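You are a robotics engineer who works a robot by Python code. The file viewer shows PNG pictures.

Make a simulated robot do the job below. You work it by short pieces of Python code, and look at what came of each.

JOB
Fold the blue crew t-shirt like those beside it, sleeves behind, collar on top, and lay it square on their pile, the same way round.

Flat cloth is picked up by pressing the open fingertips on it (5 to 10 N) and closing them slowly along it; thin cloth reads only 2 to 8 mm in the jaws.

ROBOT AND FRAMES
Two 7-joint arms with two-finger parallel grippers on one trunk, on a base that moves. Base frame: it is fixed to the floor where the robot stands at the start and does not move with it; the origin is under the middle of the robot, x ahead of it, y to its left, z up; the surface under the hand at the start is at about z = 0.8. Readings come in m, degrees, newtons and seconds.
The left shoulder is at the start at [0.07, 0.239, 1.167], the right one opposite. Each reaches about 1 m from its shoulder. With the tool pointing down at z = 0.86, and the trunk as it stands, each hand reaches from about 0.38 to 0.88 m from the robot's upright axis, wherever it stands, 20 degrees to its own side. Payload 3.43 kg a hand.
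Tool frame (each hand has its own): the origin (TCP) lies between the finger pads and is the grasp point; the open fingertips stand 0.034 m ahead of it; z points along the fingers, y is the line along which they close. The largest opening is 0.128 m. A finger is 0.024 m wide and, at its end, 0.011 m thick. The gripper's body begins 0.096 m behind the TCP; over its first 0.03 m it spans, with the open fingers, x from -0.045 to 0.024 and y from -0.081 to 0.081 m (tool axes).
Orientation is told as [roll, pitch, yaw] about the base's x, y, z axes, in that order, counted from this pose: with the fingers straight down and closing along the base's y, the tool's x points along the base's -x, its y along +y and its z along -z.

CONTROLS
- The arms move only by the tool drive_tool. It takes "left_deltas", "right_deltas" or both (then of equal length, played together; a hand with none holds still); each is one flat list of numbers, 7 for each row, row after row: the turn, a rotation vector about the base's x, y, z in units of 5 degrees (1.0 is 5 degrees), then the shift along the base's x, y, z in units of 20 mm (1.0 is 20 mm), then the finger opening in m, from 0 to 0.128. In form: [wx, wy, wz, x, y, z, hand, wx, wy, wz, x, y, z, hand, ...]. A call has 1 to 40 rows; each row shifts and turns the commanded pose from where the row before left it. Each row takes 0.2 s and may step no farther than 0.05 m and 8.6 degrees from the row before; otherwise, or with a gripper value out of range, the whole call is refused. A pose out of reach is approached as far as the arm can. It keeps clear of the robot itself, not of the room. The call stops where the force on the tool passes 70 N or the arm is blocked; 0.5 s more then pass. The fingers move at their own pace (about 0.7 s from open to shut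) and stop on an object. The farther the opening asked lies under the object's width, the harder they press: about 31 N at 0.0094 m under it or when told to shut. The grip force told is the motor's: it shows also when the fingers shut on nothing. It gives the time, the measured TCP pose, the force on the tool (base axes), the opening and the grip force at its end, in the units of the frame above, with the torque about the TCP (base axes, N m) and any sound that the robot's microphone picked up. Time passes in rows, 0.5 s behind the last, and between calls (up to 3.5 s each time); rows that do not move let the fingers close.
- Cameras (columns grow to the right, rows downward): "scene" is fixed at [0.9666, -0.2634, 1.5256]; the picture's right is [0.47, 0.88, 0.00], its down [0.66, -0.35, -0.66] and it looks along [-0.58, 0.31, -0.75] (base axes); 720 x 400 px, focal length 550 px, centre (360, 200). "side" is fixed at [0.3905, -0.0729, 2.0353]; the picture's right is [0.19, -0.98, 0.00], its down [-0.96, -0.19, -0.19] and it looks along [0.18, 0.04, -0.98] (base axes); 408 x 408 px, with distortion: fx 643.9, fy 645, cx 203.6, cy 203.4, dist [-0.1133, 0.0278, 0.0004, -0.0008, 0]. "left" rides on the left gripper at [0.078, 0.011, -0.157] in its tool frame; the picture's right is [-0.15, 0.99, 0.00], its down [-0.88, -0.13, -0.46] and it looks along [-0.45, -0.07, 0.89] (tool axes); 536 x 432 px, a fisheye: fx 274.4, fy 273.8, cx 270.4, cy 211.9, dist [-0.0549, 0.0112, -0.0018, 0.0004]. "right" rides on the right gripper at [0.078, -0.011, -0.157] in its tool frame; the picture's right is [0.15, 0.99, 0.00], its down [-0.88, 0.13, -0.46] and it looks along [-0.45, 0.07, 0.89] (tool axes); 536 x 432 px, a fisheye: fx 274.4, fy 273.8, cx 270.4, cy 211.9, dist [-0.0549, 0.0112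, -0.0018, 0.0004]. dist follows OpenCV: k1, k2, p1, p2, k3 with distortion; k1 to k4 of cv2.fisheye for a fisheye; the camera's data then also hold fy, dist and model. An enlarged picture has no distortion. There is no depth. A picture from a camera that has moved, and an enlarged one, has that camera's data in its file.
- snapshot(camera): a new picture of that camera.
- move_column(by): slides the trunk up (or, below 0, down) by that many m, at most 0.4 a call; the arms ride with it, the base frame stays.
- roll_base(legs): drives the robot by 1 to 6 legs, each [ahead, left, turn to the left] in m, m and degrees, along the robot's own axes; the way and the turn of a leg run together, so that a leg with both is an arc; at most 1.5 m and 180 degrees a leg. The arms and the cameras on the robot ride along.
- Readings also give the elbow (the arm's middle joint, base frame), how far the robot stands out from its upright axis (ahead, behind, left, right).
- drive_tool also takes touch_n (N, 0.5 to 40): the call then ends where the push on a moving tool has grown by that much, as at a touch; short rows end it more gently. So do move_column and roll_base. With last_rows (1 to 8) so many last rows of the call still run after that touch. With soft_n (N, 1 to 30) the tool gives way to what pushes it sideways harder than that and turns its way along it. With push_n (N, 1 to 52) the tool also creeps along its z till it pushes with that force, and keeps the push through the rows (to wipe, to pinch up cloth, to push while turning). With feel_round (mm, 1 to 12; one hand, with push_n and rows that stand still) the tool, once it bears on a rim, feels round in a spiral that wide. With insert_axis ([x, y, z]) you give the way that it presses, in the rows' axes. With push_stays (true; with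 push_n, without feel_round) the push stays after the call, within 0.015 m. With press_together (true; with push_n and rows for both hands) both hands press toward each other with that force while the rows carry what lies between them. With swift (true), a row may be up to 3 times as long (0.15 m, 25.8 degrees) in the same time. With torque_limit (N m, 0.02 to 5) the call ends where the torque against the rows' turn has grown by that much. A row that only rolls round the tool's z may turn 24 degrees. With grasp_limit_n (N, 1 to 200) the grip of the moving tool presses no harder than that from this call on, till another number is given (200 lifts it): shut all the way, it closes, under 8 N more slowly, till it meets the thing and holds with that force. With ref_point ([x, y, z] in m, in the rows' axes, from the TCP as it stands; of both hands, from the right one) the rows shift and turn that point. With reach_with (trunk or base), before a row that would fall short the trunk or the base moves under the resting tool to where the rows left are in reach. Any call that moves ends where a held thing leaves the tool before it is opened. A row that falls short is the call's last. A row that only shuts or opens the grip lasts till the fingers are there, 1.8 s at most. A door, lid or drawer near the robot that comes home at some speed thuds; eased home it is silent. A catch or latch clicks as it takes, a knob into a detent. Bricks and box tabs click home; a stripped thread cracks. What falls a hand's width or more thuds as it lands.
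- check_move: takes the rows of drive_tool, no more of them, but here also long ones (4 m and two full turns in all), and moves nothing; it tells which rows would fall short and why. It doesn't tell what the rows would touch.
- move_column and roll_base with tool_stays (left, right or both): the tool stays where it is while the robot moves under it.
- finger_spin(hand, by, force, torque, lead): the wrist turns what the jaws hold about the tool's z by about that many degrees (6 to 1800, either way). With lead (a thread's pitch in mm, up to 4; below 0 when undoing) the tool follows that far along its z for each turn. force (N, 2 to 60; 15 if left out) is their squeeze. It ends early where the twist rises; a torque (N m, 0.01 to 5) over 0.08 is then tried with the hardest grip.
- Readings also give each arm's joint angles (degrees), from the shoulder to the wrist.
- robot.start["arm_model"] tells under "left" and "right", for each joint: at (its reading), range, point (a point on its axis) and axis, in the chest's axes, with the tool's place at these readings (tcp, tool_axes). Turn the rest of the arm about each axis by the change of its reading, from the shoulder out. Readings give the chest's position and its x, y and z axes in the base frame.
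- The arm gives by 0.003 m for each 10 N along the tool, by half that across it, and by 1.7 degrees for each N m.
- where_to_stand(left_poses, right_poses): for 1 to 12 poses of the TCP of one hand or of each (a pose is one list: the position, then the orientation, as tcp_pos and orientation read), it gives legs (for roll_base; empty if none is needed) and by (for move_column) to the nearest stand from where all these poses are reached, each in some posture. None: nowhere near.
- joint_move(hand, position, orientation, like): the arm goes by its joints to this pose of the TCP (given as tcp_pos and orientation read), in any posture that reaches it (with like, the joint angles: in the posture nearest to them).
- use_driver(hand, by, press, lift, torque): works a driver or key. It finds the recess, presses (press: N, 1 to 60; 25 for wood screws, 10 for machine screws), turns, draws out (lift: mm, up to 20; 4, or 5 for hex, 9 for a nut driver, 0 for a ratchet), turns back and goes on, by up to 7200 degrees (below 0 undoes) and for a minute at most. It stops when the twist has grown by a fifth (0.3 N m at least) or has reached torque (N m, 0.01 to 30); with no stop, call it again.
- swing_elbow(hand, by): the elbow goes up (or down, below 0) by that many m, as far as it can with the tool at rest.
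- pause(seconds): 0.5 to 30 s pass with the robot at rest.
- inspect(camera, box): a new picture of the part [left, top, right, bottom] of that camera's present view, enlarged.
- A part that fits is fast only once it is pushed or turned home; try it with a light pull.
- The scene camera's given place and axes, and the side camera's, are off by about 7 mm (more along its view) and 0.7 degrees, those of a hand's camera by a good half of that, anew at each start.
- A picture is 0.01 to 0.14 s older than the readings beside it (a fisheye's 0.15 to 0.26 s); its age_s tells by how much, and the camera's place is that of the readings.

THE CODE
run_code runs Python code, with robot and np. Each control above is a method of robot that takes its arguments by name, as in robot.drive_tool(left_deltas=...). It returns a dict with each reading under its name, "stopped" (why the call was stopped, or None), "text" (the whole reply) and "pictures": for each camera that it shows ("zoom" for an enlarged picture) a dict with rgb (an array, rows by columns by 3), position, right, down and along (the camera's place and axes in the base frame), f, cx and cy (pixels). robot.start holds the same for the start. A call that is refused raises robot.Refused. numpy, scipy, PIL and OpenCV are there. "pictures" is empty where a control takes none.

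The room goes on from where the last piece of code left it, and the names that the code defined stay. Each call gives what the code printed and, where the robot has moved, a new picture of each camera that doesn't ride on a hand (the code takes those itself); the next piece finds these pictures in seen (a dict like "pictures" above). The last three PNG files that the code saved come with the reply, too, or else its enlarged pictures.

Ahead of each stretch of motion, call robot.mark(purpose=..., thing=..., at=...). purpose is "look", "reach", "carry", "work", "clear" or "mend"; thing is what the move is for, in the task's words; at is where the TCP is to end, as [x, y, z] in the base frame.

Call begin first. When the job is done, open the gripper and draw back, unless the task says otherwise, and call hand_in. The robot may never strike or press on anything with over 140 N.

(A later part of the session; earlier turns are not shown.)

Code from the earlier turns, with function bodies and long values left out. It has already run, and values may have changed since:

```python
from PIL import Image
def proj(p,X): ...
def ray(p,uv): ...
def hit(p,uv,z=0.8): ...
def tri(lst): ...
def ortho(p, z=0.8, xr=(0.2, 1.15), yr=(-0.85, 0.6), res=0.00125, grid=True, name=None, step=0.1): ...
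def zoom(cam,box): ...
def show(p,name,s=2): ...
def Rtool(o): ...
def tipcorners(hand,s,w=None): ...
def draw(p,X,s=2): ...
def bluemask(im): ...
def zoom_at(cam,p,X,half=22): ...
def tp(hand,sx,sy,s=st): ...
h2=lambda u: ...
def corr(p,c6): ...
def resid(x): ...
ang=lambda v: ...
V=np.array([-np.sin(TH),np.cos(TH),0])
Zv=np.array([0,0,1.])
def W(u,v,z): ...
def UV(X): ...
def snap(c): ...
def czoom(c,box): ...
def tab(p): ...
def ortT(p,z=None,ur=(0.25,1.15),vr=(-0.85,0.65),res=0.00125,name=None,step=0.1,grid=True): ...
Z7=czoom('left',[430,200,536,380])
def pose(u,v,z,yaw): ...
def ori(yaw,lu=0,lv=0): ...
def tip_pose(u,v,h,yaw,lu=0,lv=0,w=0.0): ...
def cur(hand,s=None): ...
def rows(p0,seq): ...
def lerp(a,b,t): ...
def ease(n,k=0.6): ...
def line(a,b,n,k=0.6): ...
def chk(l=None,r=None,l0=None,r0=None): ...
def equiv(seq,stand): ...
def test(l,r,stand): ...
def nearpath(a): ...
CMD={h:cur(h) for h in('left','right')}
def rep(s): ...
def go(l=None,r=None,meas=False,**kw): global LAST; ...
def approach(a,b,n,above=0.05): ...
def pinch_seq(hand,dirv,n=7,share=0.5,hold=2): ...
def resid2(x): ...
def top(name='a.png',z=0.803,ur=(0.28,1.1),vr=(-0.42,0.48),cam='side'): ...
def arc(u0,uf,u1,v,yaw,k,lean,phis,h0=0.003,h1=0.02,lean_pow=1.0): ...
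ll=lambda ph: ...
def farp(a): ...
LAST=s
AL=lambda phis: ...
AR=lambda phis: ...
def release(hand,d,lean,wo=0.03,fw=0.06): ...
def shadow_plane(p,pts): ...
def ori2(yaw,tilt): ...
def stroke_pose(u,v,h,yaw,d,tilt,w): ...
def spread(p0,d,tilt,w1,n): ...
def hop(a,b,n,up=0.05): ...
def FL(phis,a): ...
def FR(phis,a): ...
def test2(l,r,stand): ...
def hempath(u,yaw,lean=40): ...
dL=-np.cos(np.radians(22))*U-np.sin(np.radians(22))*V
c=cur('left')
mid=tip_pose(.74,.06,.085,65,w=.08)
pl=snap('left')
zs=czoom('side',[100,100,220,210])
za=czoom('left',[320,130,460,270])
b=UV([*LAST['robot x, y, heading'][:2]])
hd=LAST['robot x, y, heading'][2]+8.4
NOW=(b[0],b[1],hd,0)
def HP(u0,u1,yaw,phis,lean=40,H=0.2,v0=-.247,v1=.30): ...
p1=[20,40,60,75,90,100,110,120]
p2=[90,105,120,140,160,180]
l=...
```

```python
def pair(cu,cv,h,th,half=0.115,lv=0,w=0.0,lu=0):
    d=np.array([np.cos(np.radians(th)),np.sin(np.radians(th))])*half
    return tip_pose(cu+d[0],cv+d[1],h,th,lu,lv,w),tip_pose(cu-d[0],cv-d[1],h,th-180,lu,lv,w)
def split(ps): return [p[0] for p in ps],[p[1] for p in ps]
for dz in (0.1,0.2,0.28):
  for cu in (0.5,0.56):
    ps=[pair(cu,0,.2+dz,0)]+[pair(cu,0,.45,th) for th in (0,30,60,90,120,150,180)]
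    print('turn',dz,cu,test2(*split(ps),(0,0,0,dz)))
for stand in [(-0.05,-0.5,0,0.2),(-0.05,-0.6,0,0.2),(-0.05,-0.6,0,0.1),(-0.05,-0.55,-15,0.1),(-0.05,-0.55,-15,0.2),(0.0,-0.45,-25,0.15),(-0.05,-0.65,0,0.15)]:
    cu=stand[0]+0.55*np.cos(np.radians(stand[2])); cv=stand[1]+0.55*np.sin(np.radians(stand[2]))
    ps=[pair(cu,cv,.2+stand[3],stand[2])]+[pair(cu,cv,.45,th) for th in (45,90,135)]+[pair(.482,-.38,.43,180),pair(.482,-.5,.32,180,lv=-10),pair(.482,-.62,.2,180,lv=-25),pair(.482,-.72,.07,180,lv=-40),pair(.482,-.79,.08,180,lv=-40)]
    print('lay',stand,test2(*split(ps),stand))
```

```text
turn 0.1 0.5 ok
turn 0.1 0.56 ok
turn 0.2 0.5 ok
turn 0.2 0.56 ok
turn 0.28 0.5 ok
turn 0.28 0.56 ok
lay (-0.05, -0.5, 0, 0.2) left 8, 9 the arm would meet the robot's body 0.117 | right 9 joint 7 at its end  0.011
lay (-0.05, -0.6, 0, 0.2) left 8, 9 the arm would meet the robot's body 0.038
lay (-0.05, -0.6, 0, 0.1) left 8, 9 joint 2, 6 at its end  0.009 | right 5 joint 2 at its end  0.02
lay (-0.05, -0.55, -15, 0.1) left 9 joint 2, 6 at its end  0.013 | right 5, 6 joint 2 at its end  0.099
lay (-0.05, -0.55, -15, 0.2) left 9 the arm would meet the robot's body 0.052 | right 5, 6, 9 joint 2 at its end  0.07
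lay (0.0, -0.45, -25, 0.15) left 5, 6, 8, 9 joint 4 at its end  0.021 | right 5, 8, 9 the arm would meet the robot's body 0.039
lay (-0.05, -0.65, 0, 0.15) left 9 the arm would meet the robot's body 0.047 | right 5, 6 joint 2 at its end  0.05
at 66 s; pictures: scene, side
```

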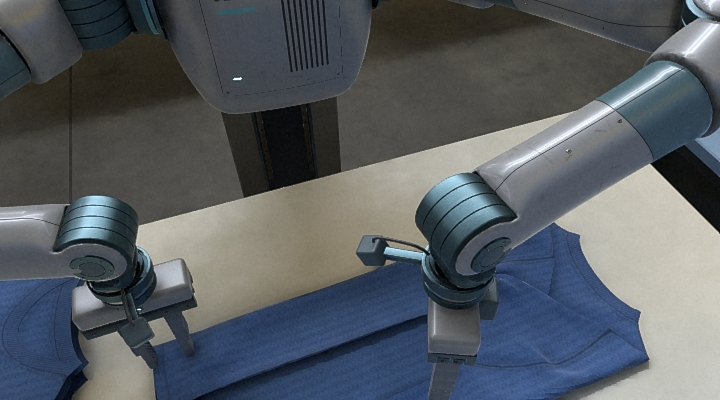

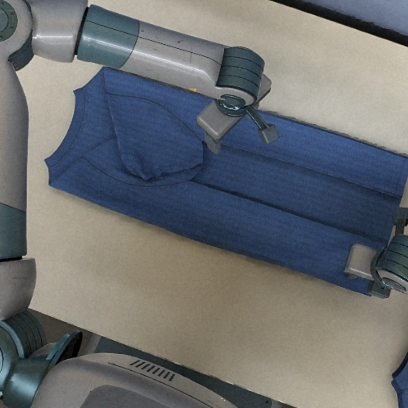

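```python
gl=tip_pose(.803,-.266,.016,0,w=.038)
l=approach(cur('left'),gl,14,0.065)
if 'short' not in chk(l,None):
    robot.mark(purpose='reach',thing='hem corners of the blue t-shirt',at=list(gl[0]))
    s=go(l,None,meas=True)
    pl=snap('left');pr=snap('right')
    i1=ortT(pl,z=0.806,ur=(0.5,0.88),vr=(-0.36,-0.14),res=0.0004,step=0.02)
    i2=ortT(pr,z=0.806,ur=(0.5,0.88),vr=(-0.36,-0.14),res=0.0004,step=0.02)
    Image.fromarray(np.hstack([i1,i2])).save('a.png')
```

```text
every row is in reach
left tip uvh [ 0.8025 -0.2649  0.0161] ori [0.2, -0.1, -8.2] w 0.039 grip 0.1 F [-0.2, -0.2, 0.1] q [87.4, -19.1, -102.1, 43.3, -83.8, 80.4, -112.4]
right tip uvh [ 0.5745 -0.2663  0.0126] ori [-0.3, -0.2, 171.5] w 0.0381 grip 0.1 F [0.3, 0.1, 0.4] q [82.2, 52.7, -96.4, 135.2, -102.3, 84.5, 78.2]
stopped None t 70.2 base [0.1689, -0.0218, -13.8] chest [0.1745, -0.0237, 1.1659]
at 70 s; pictures: scene, side, a.png
```

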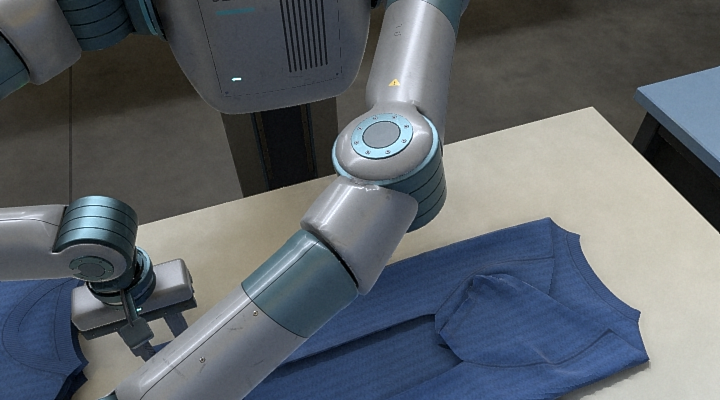

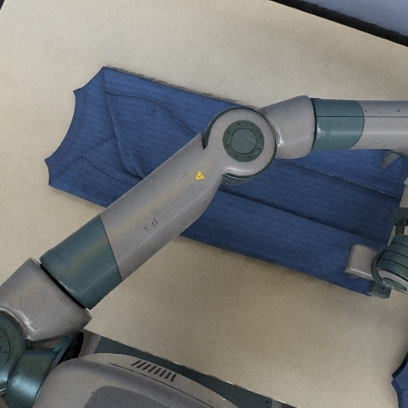

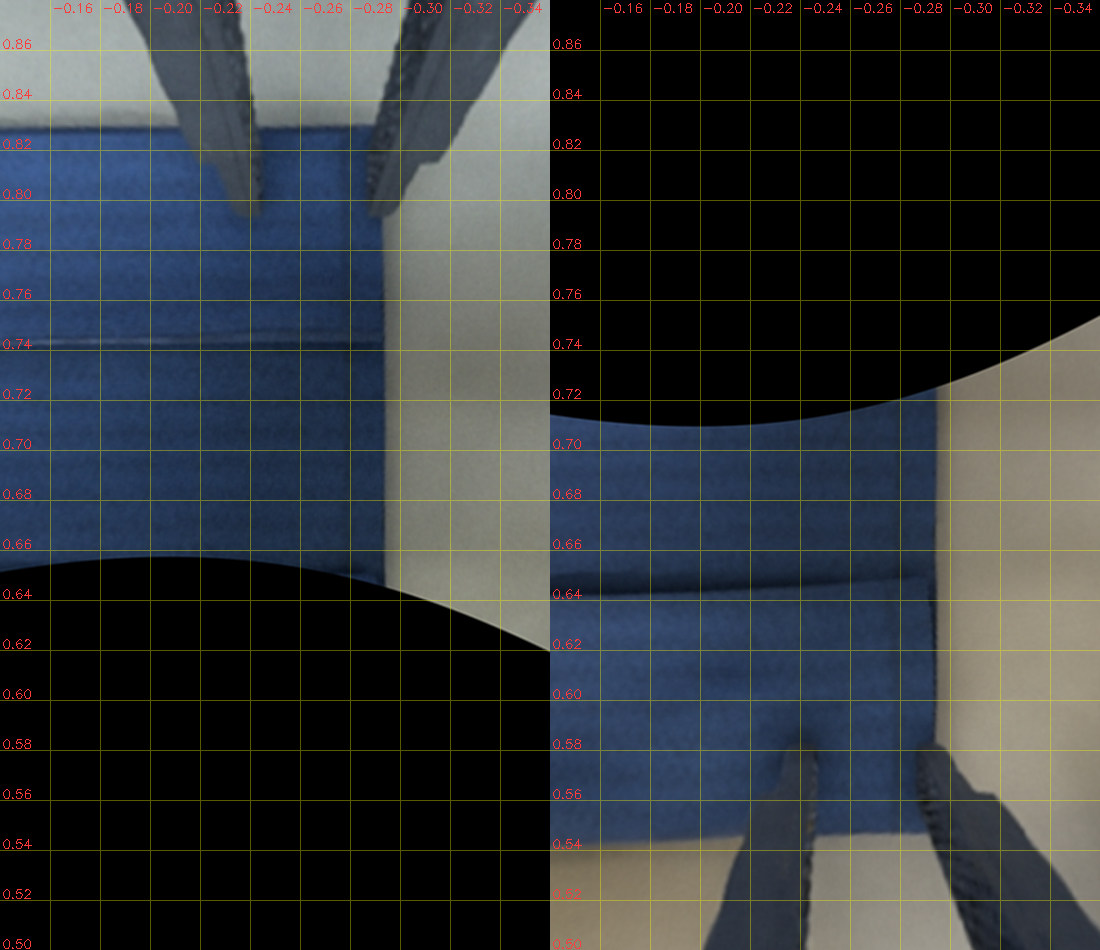

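```python
l=[tip_pose(.8025,-.262,.0065,0,w=.039)]*5; r=[tip_pose(.5745,-.2625,.0065,-180,w=.038)]*5
robot.mark(purpose='reach',thing='hem corners of the blue t-shirt',at=list(tip_pose(.8025,-.245,.004,0)[0]))
s=go(l,r,meas=True,push_n=8)
if min(s['left_contact_force'][2],s['right_contact_force'][2])>5:
    l=pinch_seq('left',V,n=6,hold=3); r=pinch_seq('right',V,n=6,hold=3)
    s=go(l,r,meas=True,push_n=8)
a=czoom('left',[190,100,360,260]);b=czoom('right',[190,100,360,260]); Image.fromarray(np.hstack([a['rgb'],b['rgb']])).save('a.png')
```

```text
left tip uvh [ 0.8029 -0.2632  0.0049] ori [-0.4, -0.1, -8.2] w 0.039 grip 0.4 F [-0.4, -1.7, 9.1] q [86.3, -18.6, -102.3, 43.4, -84.3, 79.2, -112.7]
right tip uvh [ 0.5746 -0.2628  0.0045] ori [0.4, 0.3, 171.5] w 0.0381 grip 0.0 F [-1.0, -2.1, 9.1] q [81.2, 51.6, -96.9, 135.0, -104.2, 84.7, 79.3]
stopped None t 71.4 base [0.1689, -0.0218, -13.9] chest [0.1731, -0.0232, 1.1661]
left tip uvh [ 0.8029 -0.2457  0.0053] ori [-0.2, 0.0, -8.2] w 0.0078 grip 28.1 F [-0.9, -1.6, 7.6] q [86.9, -15.5, -102.5, 48.7, -84.6, 78.9, -110.6]
right tip uvh [ 0.5751 -0.2465  0.0047] ori [0.5, 0.3, 171.6] w 0.0036 grip 26.3 F [0.2, -2.4, 7.7] q [80.9, 49.1, -96.5, 135.1, -104.2, 85.4, 81.7]
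stopped None t 73.4 base [0.1689, -0.0218, -13.8] chest [0.1734, -0.0232, 1.166]
at 73 s; pictures: scene, side, a.png
```

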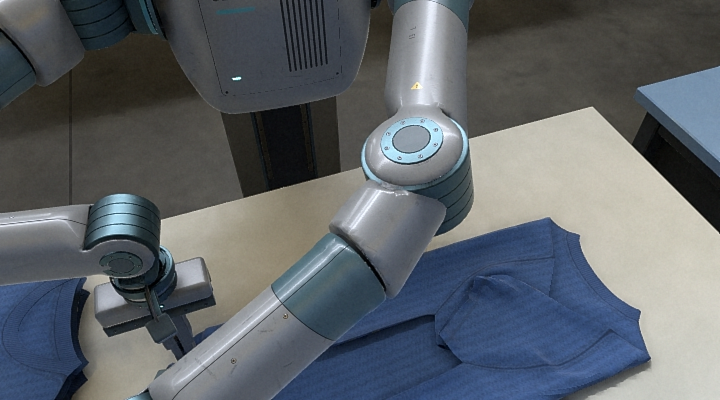

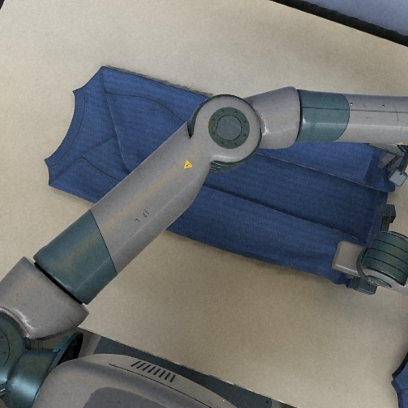

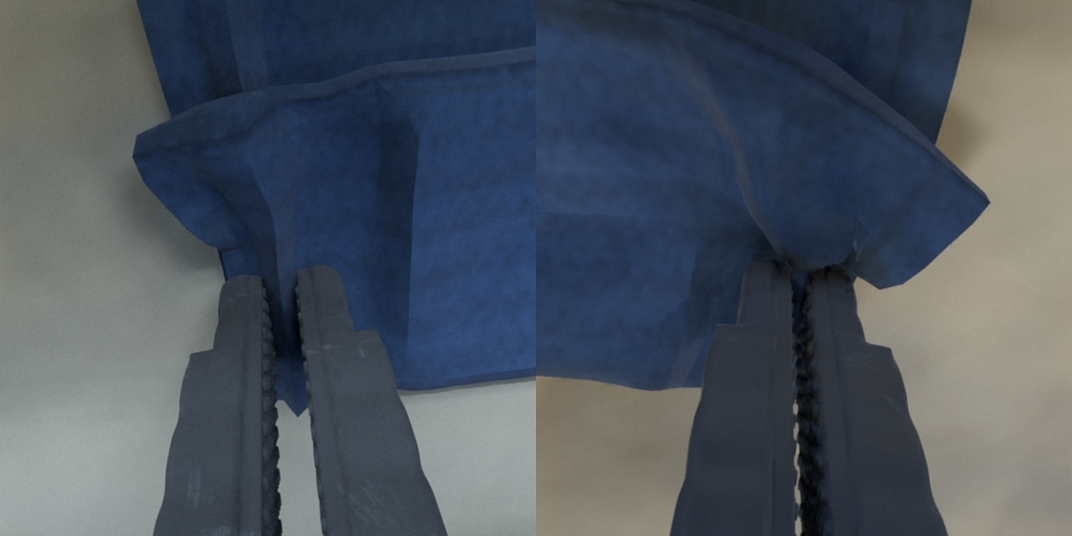

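```python
show(czoom('scene',[130,300,260,390]),'a.png'); show(czoom('left',[170,0,370,110]),'b.png'); show(czoom('right',[170,0,400,230]),'c.png')
```

```text
at 73 s; pictures: a.png, b.png, c.png
```

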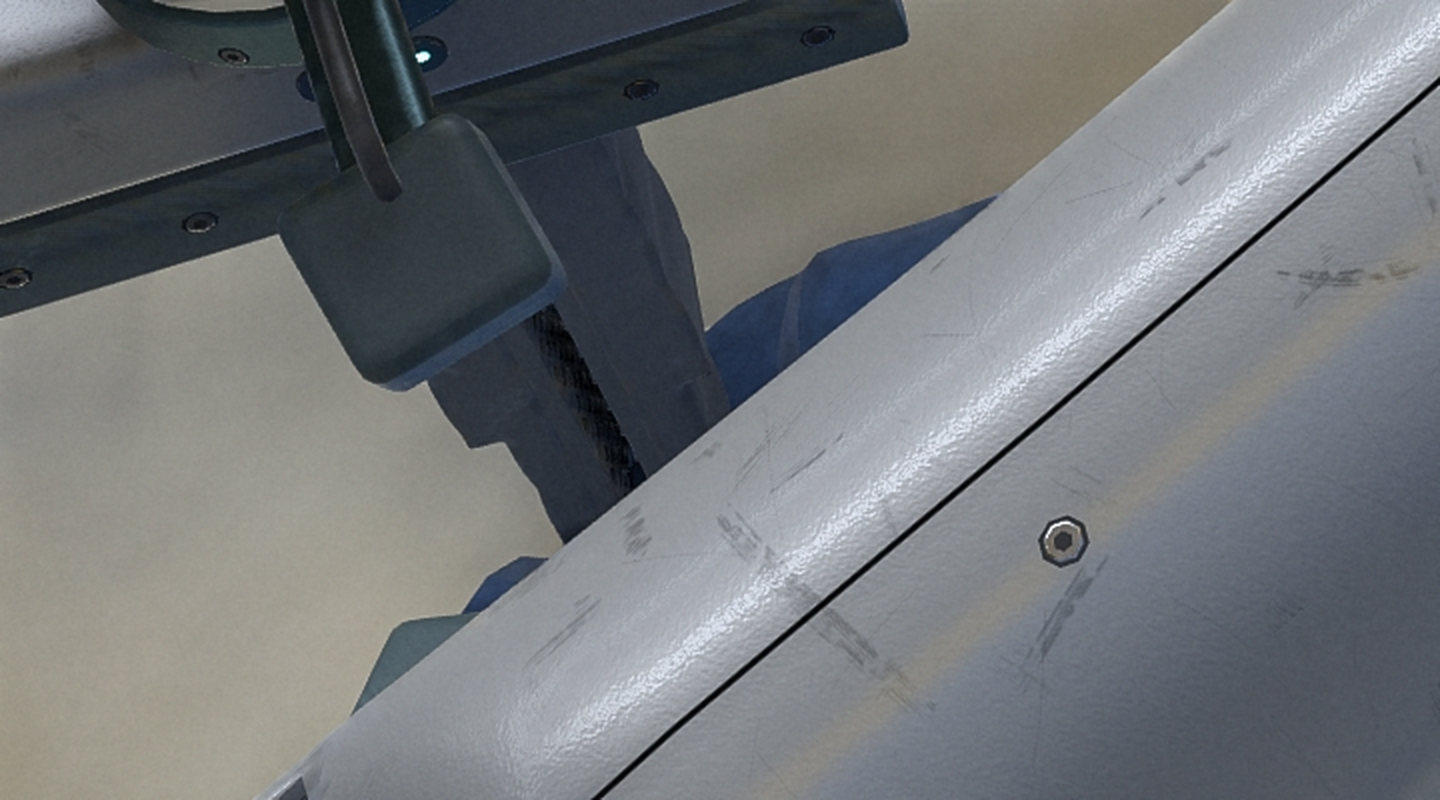

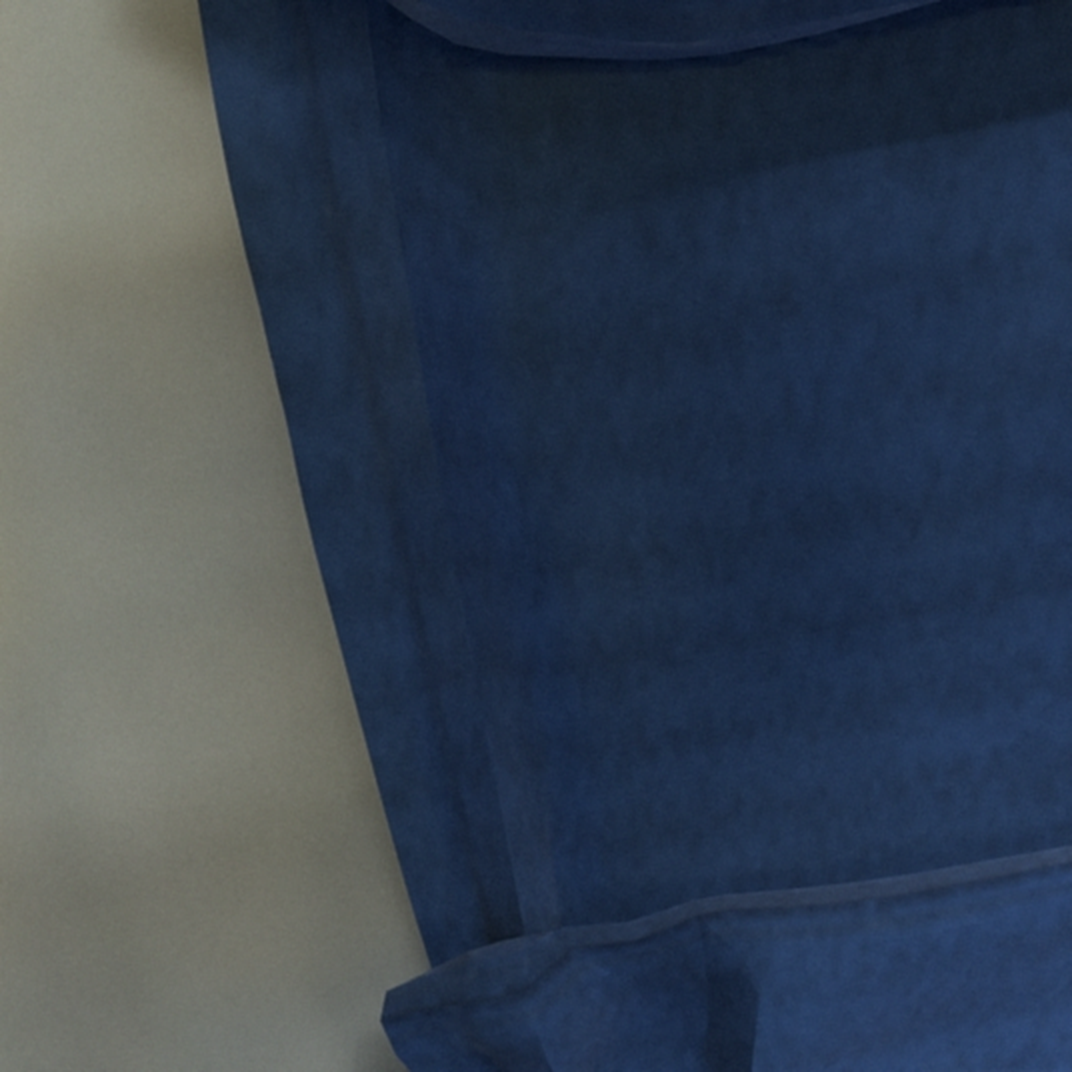

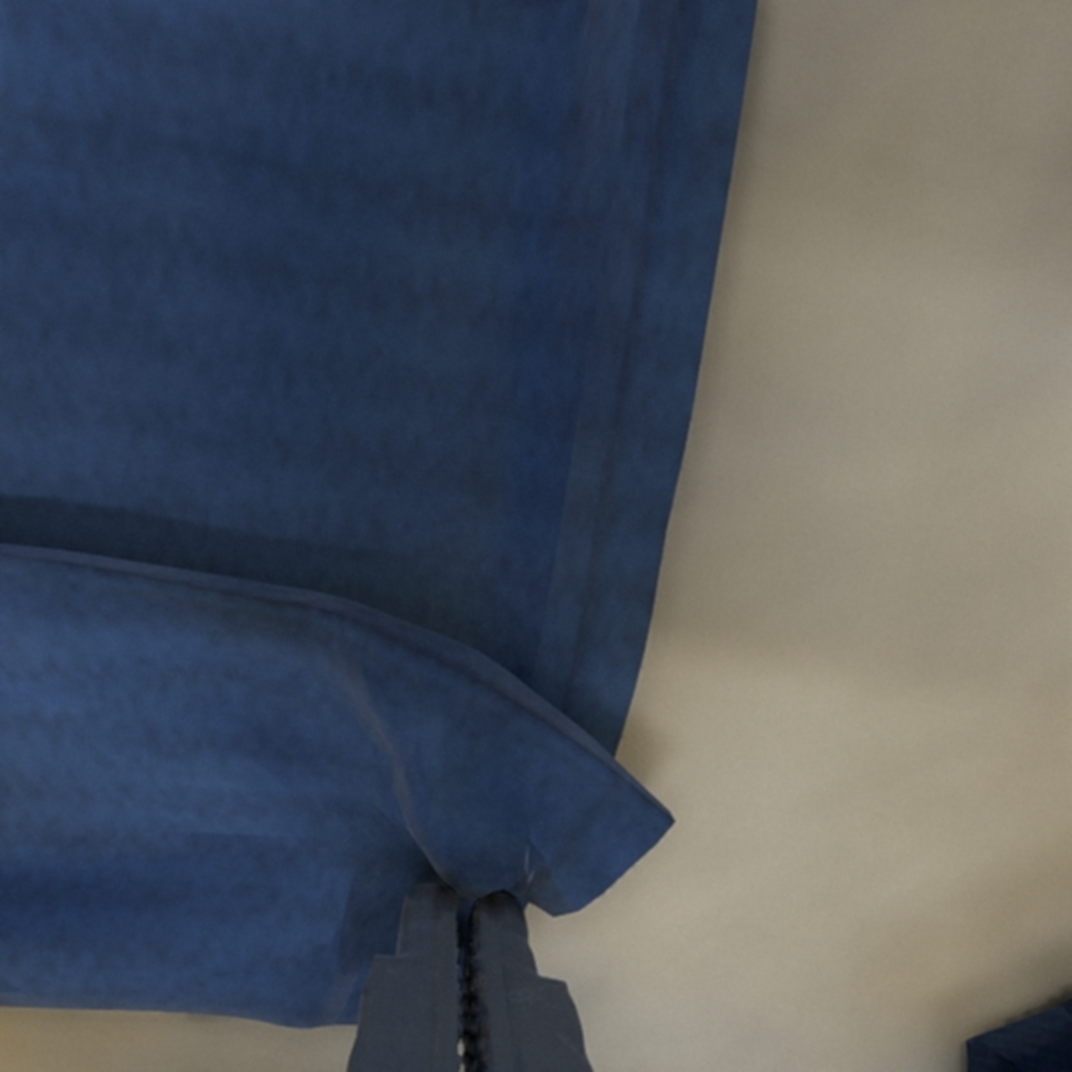

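```python
def HP(u0,u1,yaw,phis,lean=40,H=0.205,v0=-.246,v1=.275):
    out=[]
    for ph in phis:
        t=(1-np.cos(np.radians(ph)))/2
        out.append(tip_pose(u0+(u1-u0)*t,v0+(v1-v0)*t,.005+.022*ph/180+H*np.sin(np.radians(ph)),yaw+1.5*t,0,np.interp(ph,[0,25,180],[0,0,lean])))
    return out
ph=100*ease(17,0.6)
l=HP(.803,.787,0,ph); r=HP(.575,.559,-180,ph)
if 'short' not in chk(l,r):
    robot.mark(purpose='work',thing='hem of the blue t-shirt',at=list(l[-1][0]))
    s=go(l,r,meas=True)
    show(snap('left'),'a.png');show(snap('right'),'b.png')
```

```text
every row is in reach
left tip uvh [0.7938 0.0614 0.2151] ori [-19.0, 0.5, -8.0] w 0.0054 grip 20.5 F [-0.3, 0.0, 0.0] q [99.3, 38.4, -86.8, 100.3, -74.0, 80.0, -111.8]
right tip uvh [0.5654 0.0628 0.2158] ori [18.9, -0.7, 172.8] w 0.0036 grip 25.3 F [-0.1, -0.1, -0.5] q [113.3, -8.4, -93.4, 103.7, -64.3, 96.6, 102.6]
stopped None t 78.1 base [0.1689, -0.0218, -13.8] chest [0.1755, -0.0197, 1.1655]
at 79 s; pictures: scene, side, a.png, b.png
```

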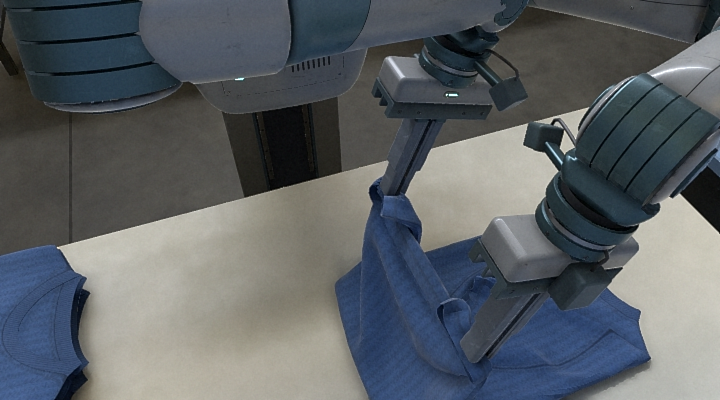

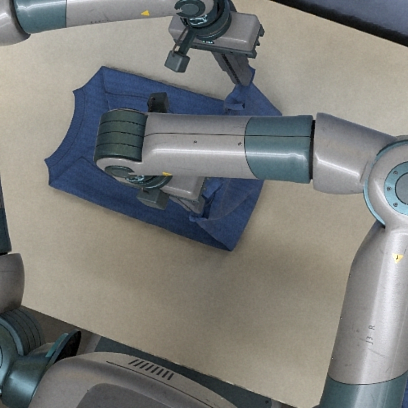

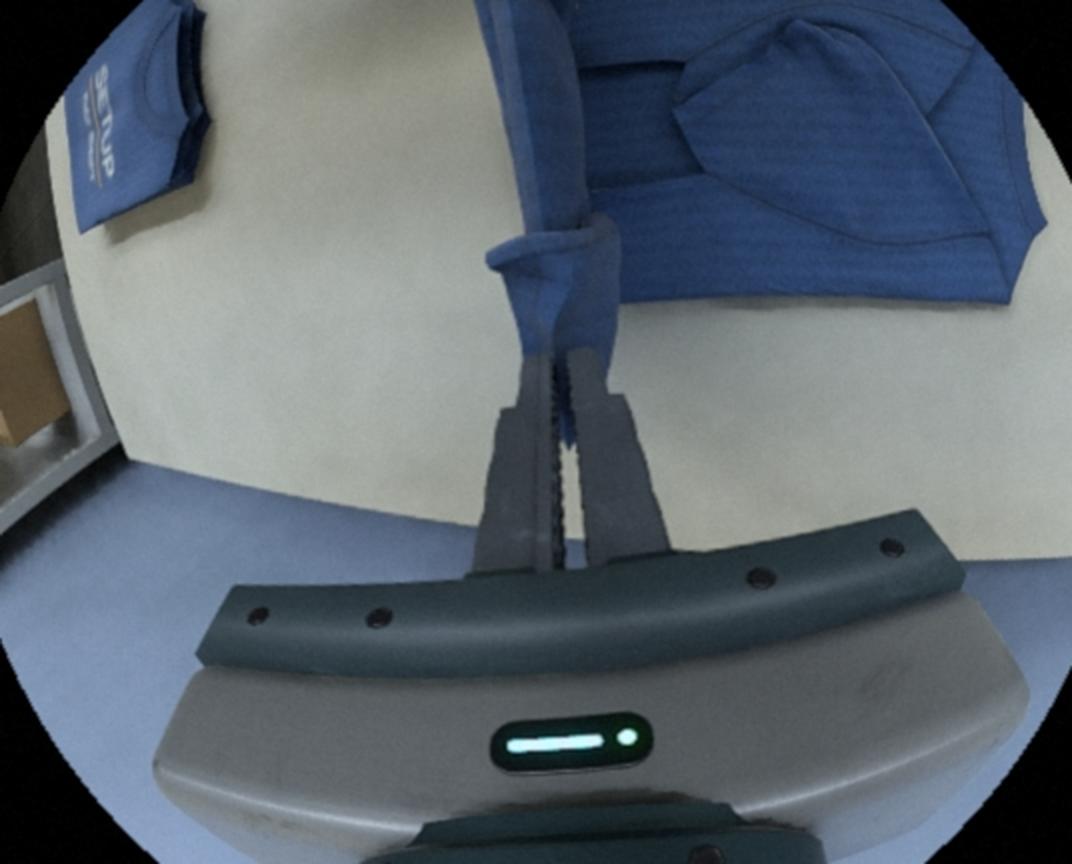

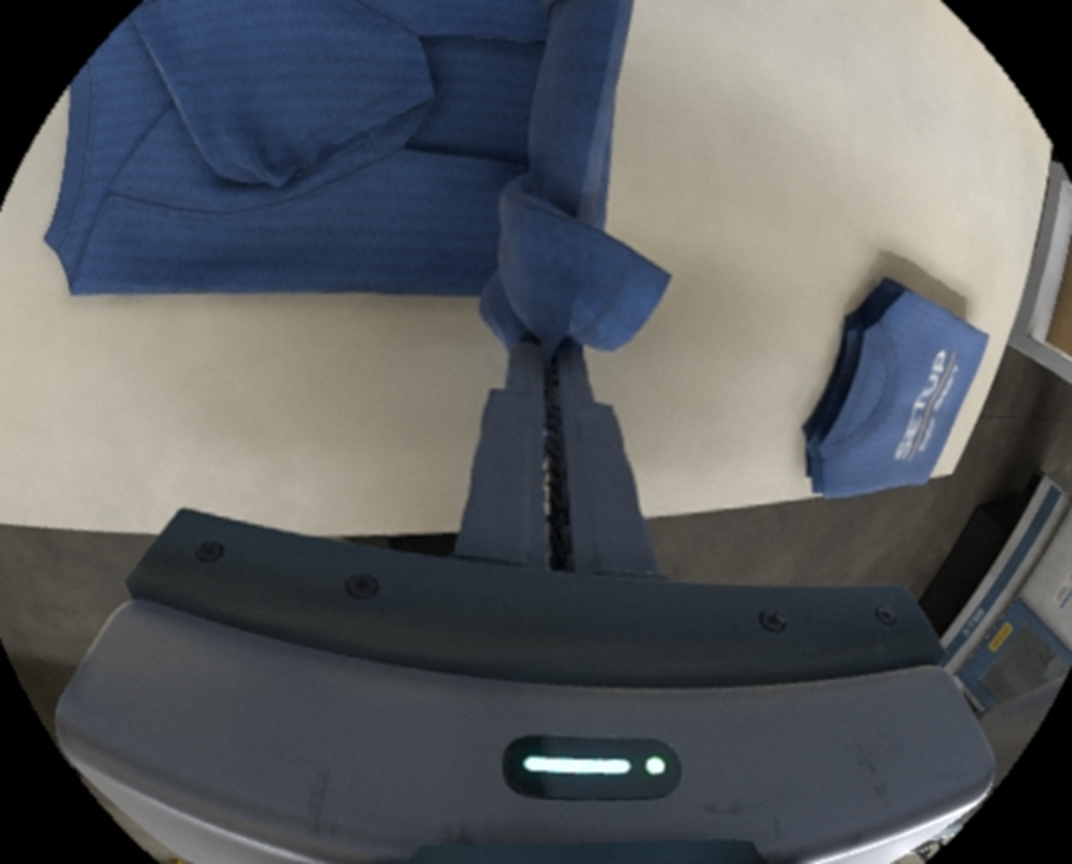

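```python
print('orange thing',UV(hit(Z7,h2((910,2)),0.82)),UV(hit(Z7,h2((1070,48)),0.82)))
def goto(stand,**kw):
    global LAST
    x0,y0,h0=LAST['robot x, y, heading']; d=W(stand[0],stand[1],0)[:2]-np.array([x0,y0]); dh=stand[2]-8.4-h0
    m=np.radians(h0+dh/2); k=1 if abs(dh)<1e-3 else np.radians(dh/2)/np.sin(np.radians(dh/2))
    leg=[float(k*(d[0]*np.cos(m)+d[1]*np.sin(m))),float(k*(-d[0]*np.sin(m)+d[1]*np.cos(m))),float(dh)]
    print('leg',np.round(leg,3)); s=robot.roll_base(legs=[leg],**kw); LAST=s; rep(s)
    b=UV([*s['robot x, y, heading'][:2]]); print('stand',b.round(3),s['robot x, y, heading'][2]+8.4); return s
robot.mark(purpose='work',thing='hem of the blue t-shirt',at=list(cur('left')[0]))
s=goto((0.135,0.15,10),tool_stays='both')
top()
```

```text
orange thing [0.63107321 1.21639426 0.82      ] [0.6860409 1.4392735 0.82     ]
leg [-0.029  0.149 15.4  ]
left tip uvh [0.794  0.0552 0.2143] ori [-19.2, 0.5, -7.8] w 0.0054 grip 20.4 F [-0.6, 0.1, 0.0] q [98.1, -3.4, -85.9, 64.6, -74.1, 80.3, -121.1]
right tip uvh [0.5654 0.0572 0.2157] ori [18.7, -0.5, 172.5] w 0.0036 grip 25.9 F [-0.4, 0.5, -0.7] q [114.2, 28.0, -98.2, 128.9, -65.5, 97.6, 106.7]
stopped None t 83.0 base [0.1578, 0.125, 2.0] chest [0.1614, 0.1257, 1.1669]
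stand [0.138 0.147] 10.4
at 83 s; pictures: scene, side, a.png
```

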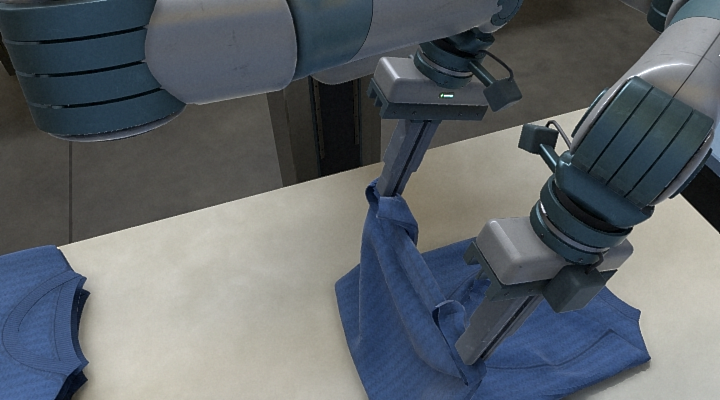

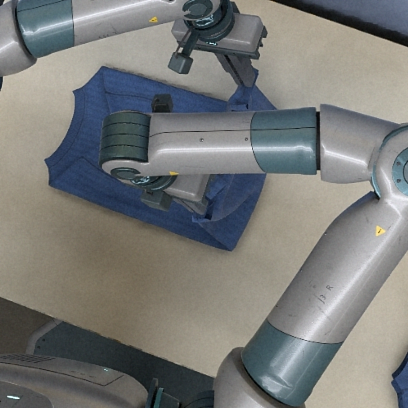

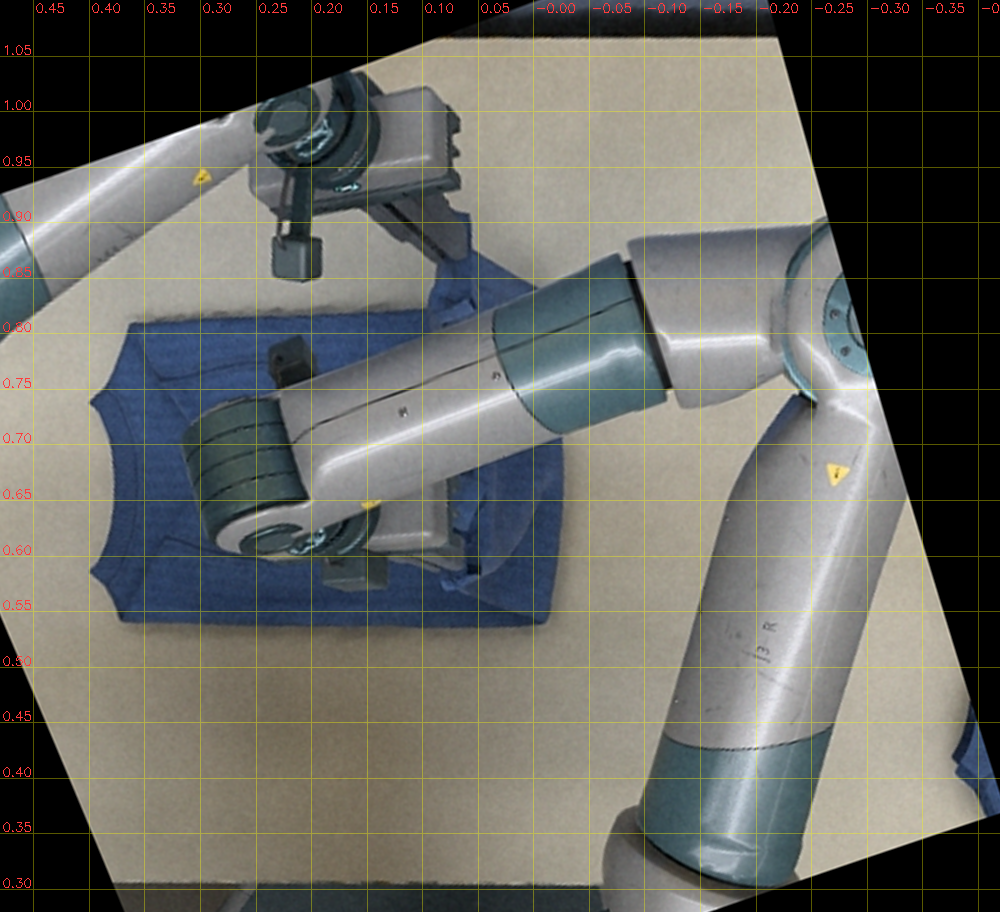

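```python
ph=100+80*ease(14,0.6)
l=HP(.803,.787,0,ph,v1=.28); r=HP(.575,.559,-180,ph,v1=.28)
if 'short' not in chk(l,r):
    robot.mark(purpose='work',thing='hem of the blue t-shirt',at=list(l[-1][0]))
    s=go(l,r,meas=True)
    top(); show(snap('left'),'b.png');show(snap('right'),'c.png')
```

```text
every row is in reach
left tip uvh [0.7861 0.2829 0.0276] ori [-40.2, 0.7, -7.1] w 0.0051 grip 19.7 F [-0.3, -1.0, 0.5] q [72.4, 29.2, -80.0, 79.0, -71.7, 64.4, -148.2]
right tip uvh [0.5582 0.2824 0.027 ] ori [40.1, -0.8, 172.7] w 0.0036 grip 25.6 F [-1.3, 0.1, -1.1] q [94.7, -18.5, -117.1, 81.4, -69.9, 101.2, 103.7]
stopped None t 90.1 base [0.1578, 0.1249, 2.0] chest [0.1611, 0.1293, 1.1683]
at 90 s; pictures: scene, side, a.png, b.png, c.png
```

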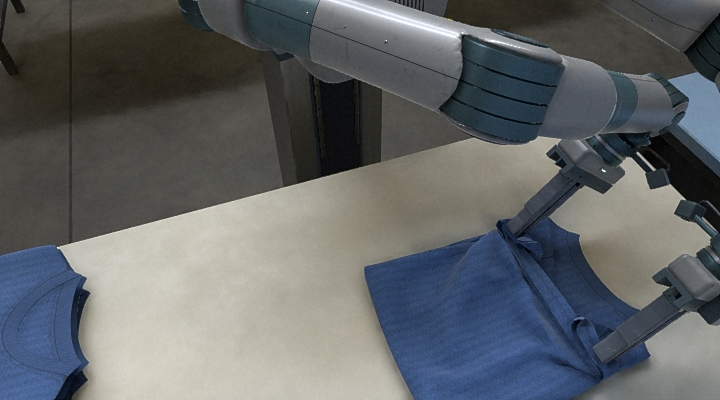

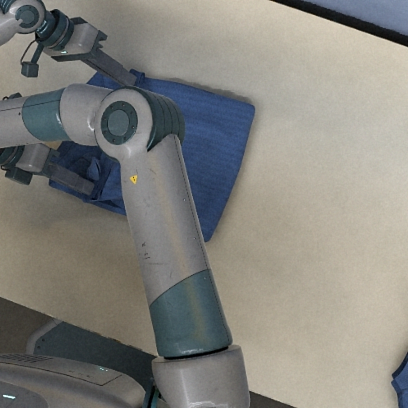

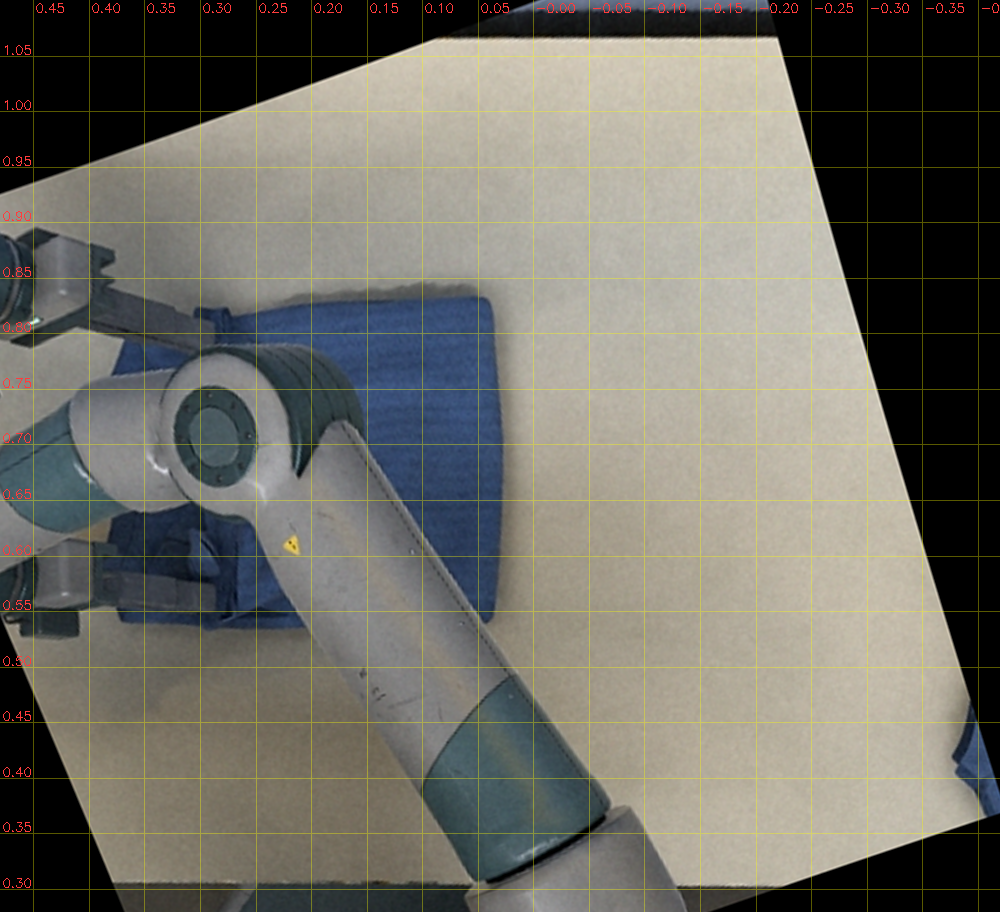

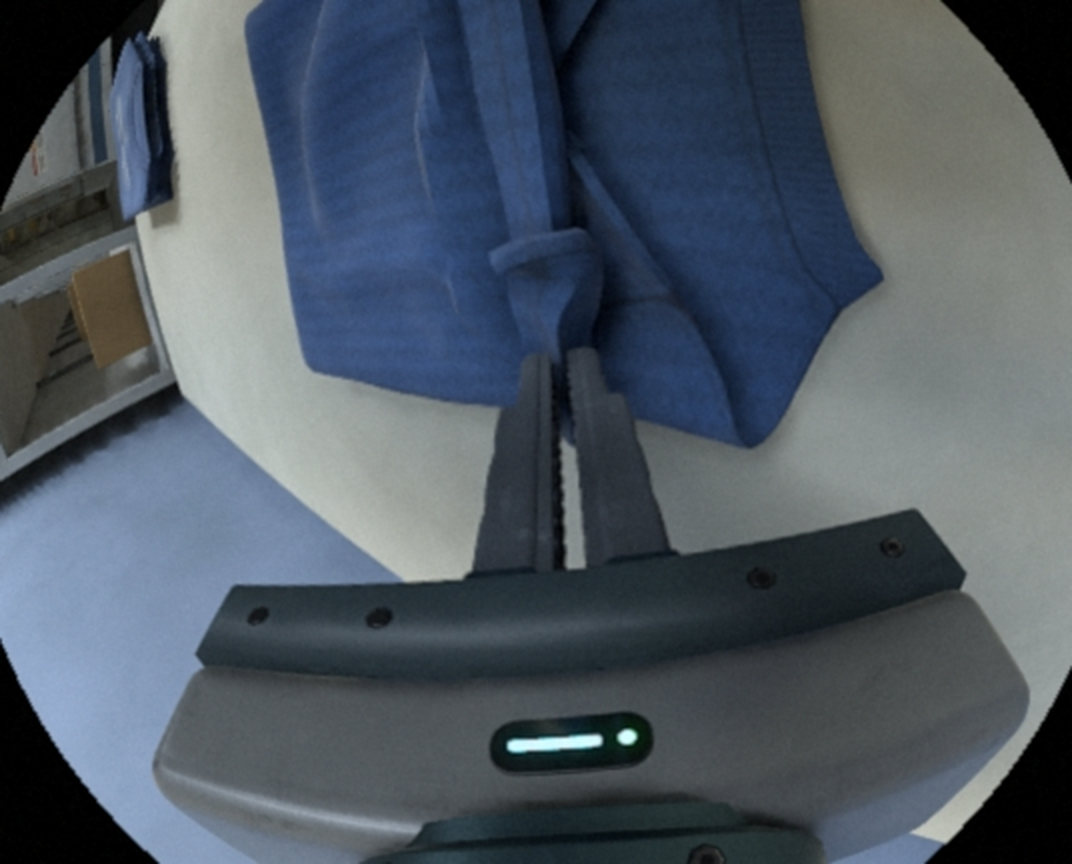

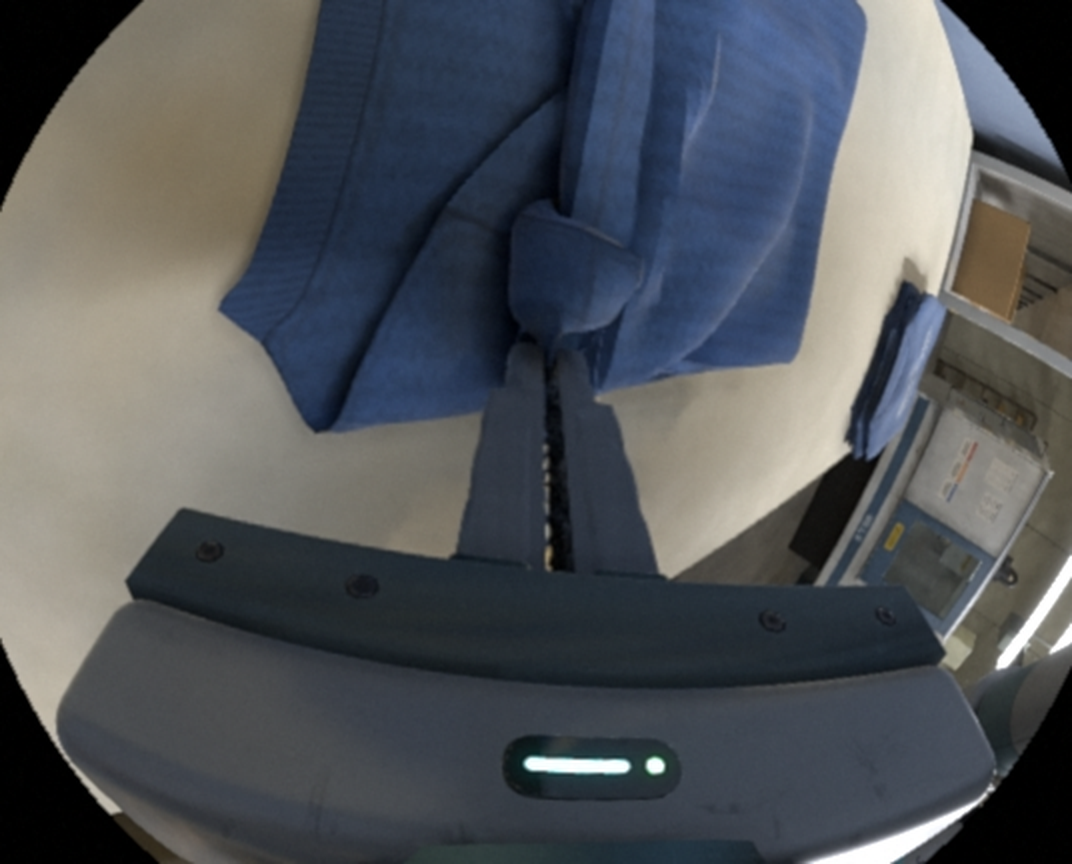

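```python
CMD['left']=cur('left');CMD['right']=cur('right')
def rel2(u,yaw):
    seq=[tip_pose(u,.2815-(w-.004)/2*.766,.027+(w-.004)/2*.643*.3,yaw,0,40,w) for w in (.016,.032,.032)]
    for v,h,le in [(.277,.028,38),(.288,.026,35),(.302,.025,31),(.318,.025,27),(.333,.027,23),(.345,.034,19),(.351,.046,15),(.35,.06,11)]:
        seq.append(tip_pose(u,v,h,yaw,0,le,.032))
    return seq
l=rel2(.786,1.5); r=rel2(.558,-178.5)
if 'short' not in chk(l,r):
    robot.mark(purpose='clear',thing='hem of the blue t-shirt',at=list(l[-1][0]))
    s=go(l,r,meas=True)
    show(czoom('scene',[440,190,680,400]),'a.png'); show(snap('left'),'b.png');show(snap('right'),'c.png')
```

```text
every row is in reach
left tip uvh [0.7862 0.3494 0.0593] ori [-10.9, 0.6, -6.7] w 0.0321 grip 0.0 F [0.1, -0.6, -0.3] q [88.1, 25.7, -92.6, 82.6, -83.8, 78.6, -132.4]
right tip uvh [0.5582 0.3479 0.0601] ori [11.0, -0.2, 173.3] w 0.0315 grip 0.0 F [-0.6, 0.2, -0.1] q [99.5, -7.8, -105.7, 96.1, -78.4, 82.7, 109.0]
stopped None t 93.8 base [0.1578, 0.1249, 2.0] chest [0.1615, 0.1287, 1.1648]
at 94 s; pictures: scene, side, a.png, b.png, c.png
```

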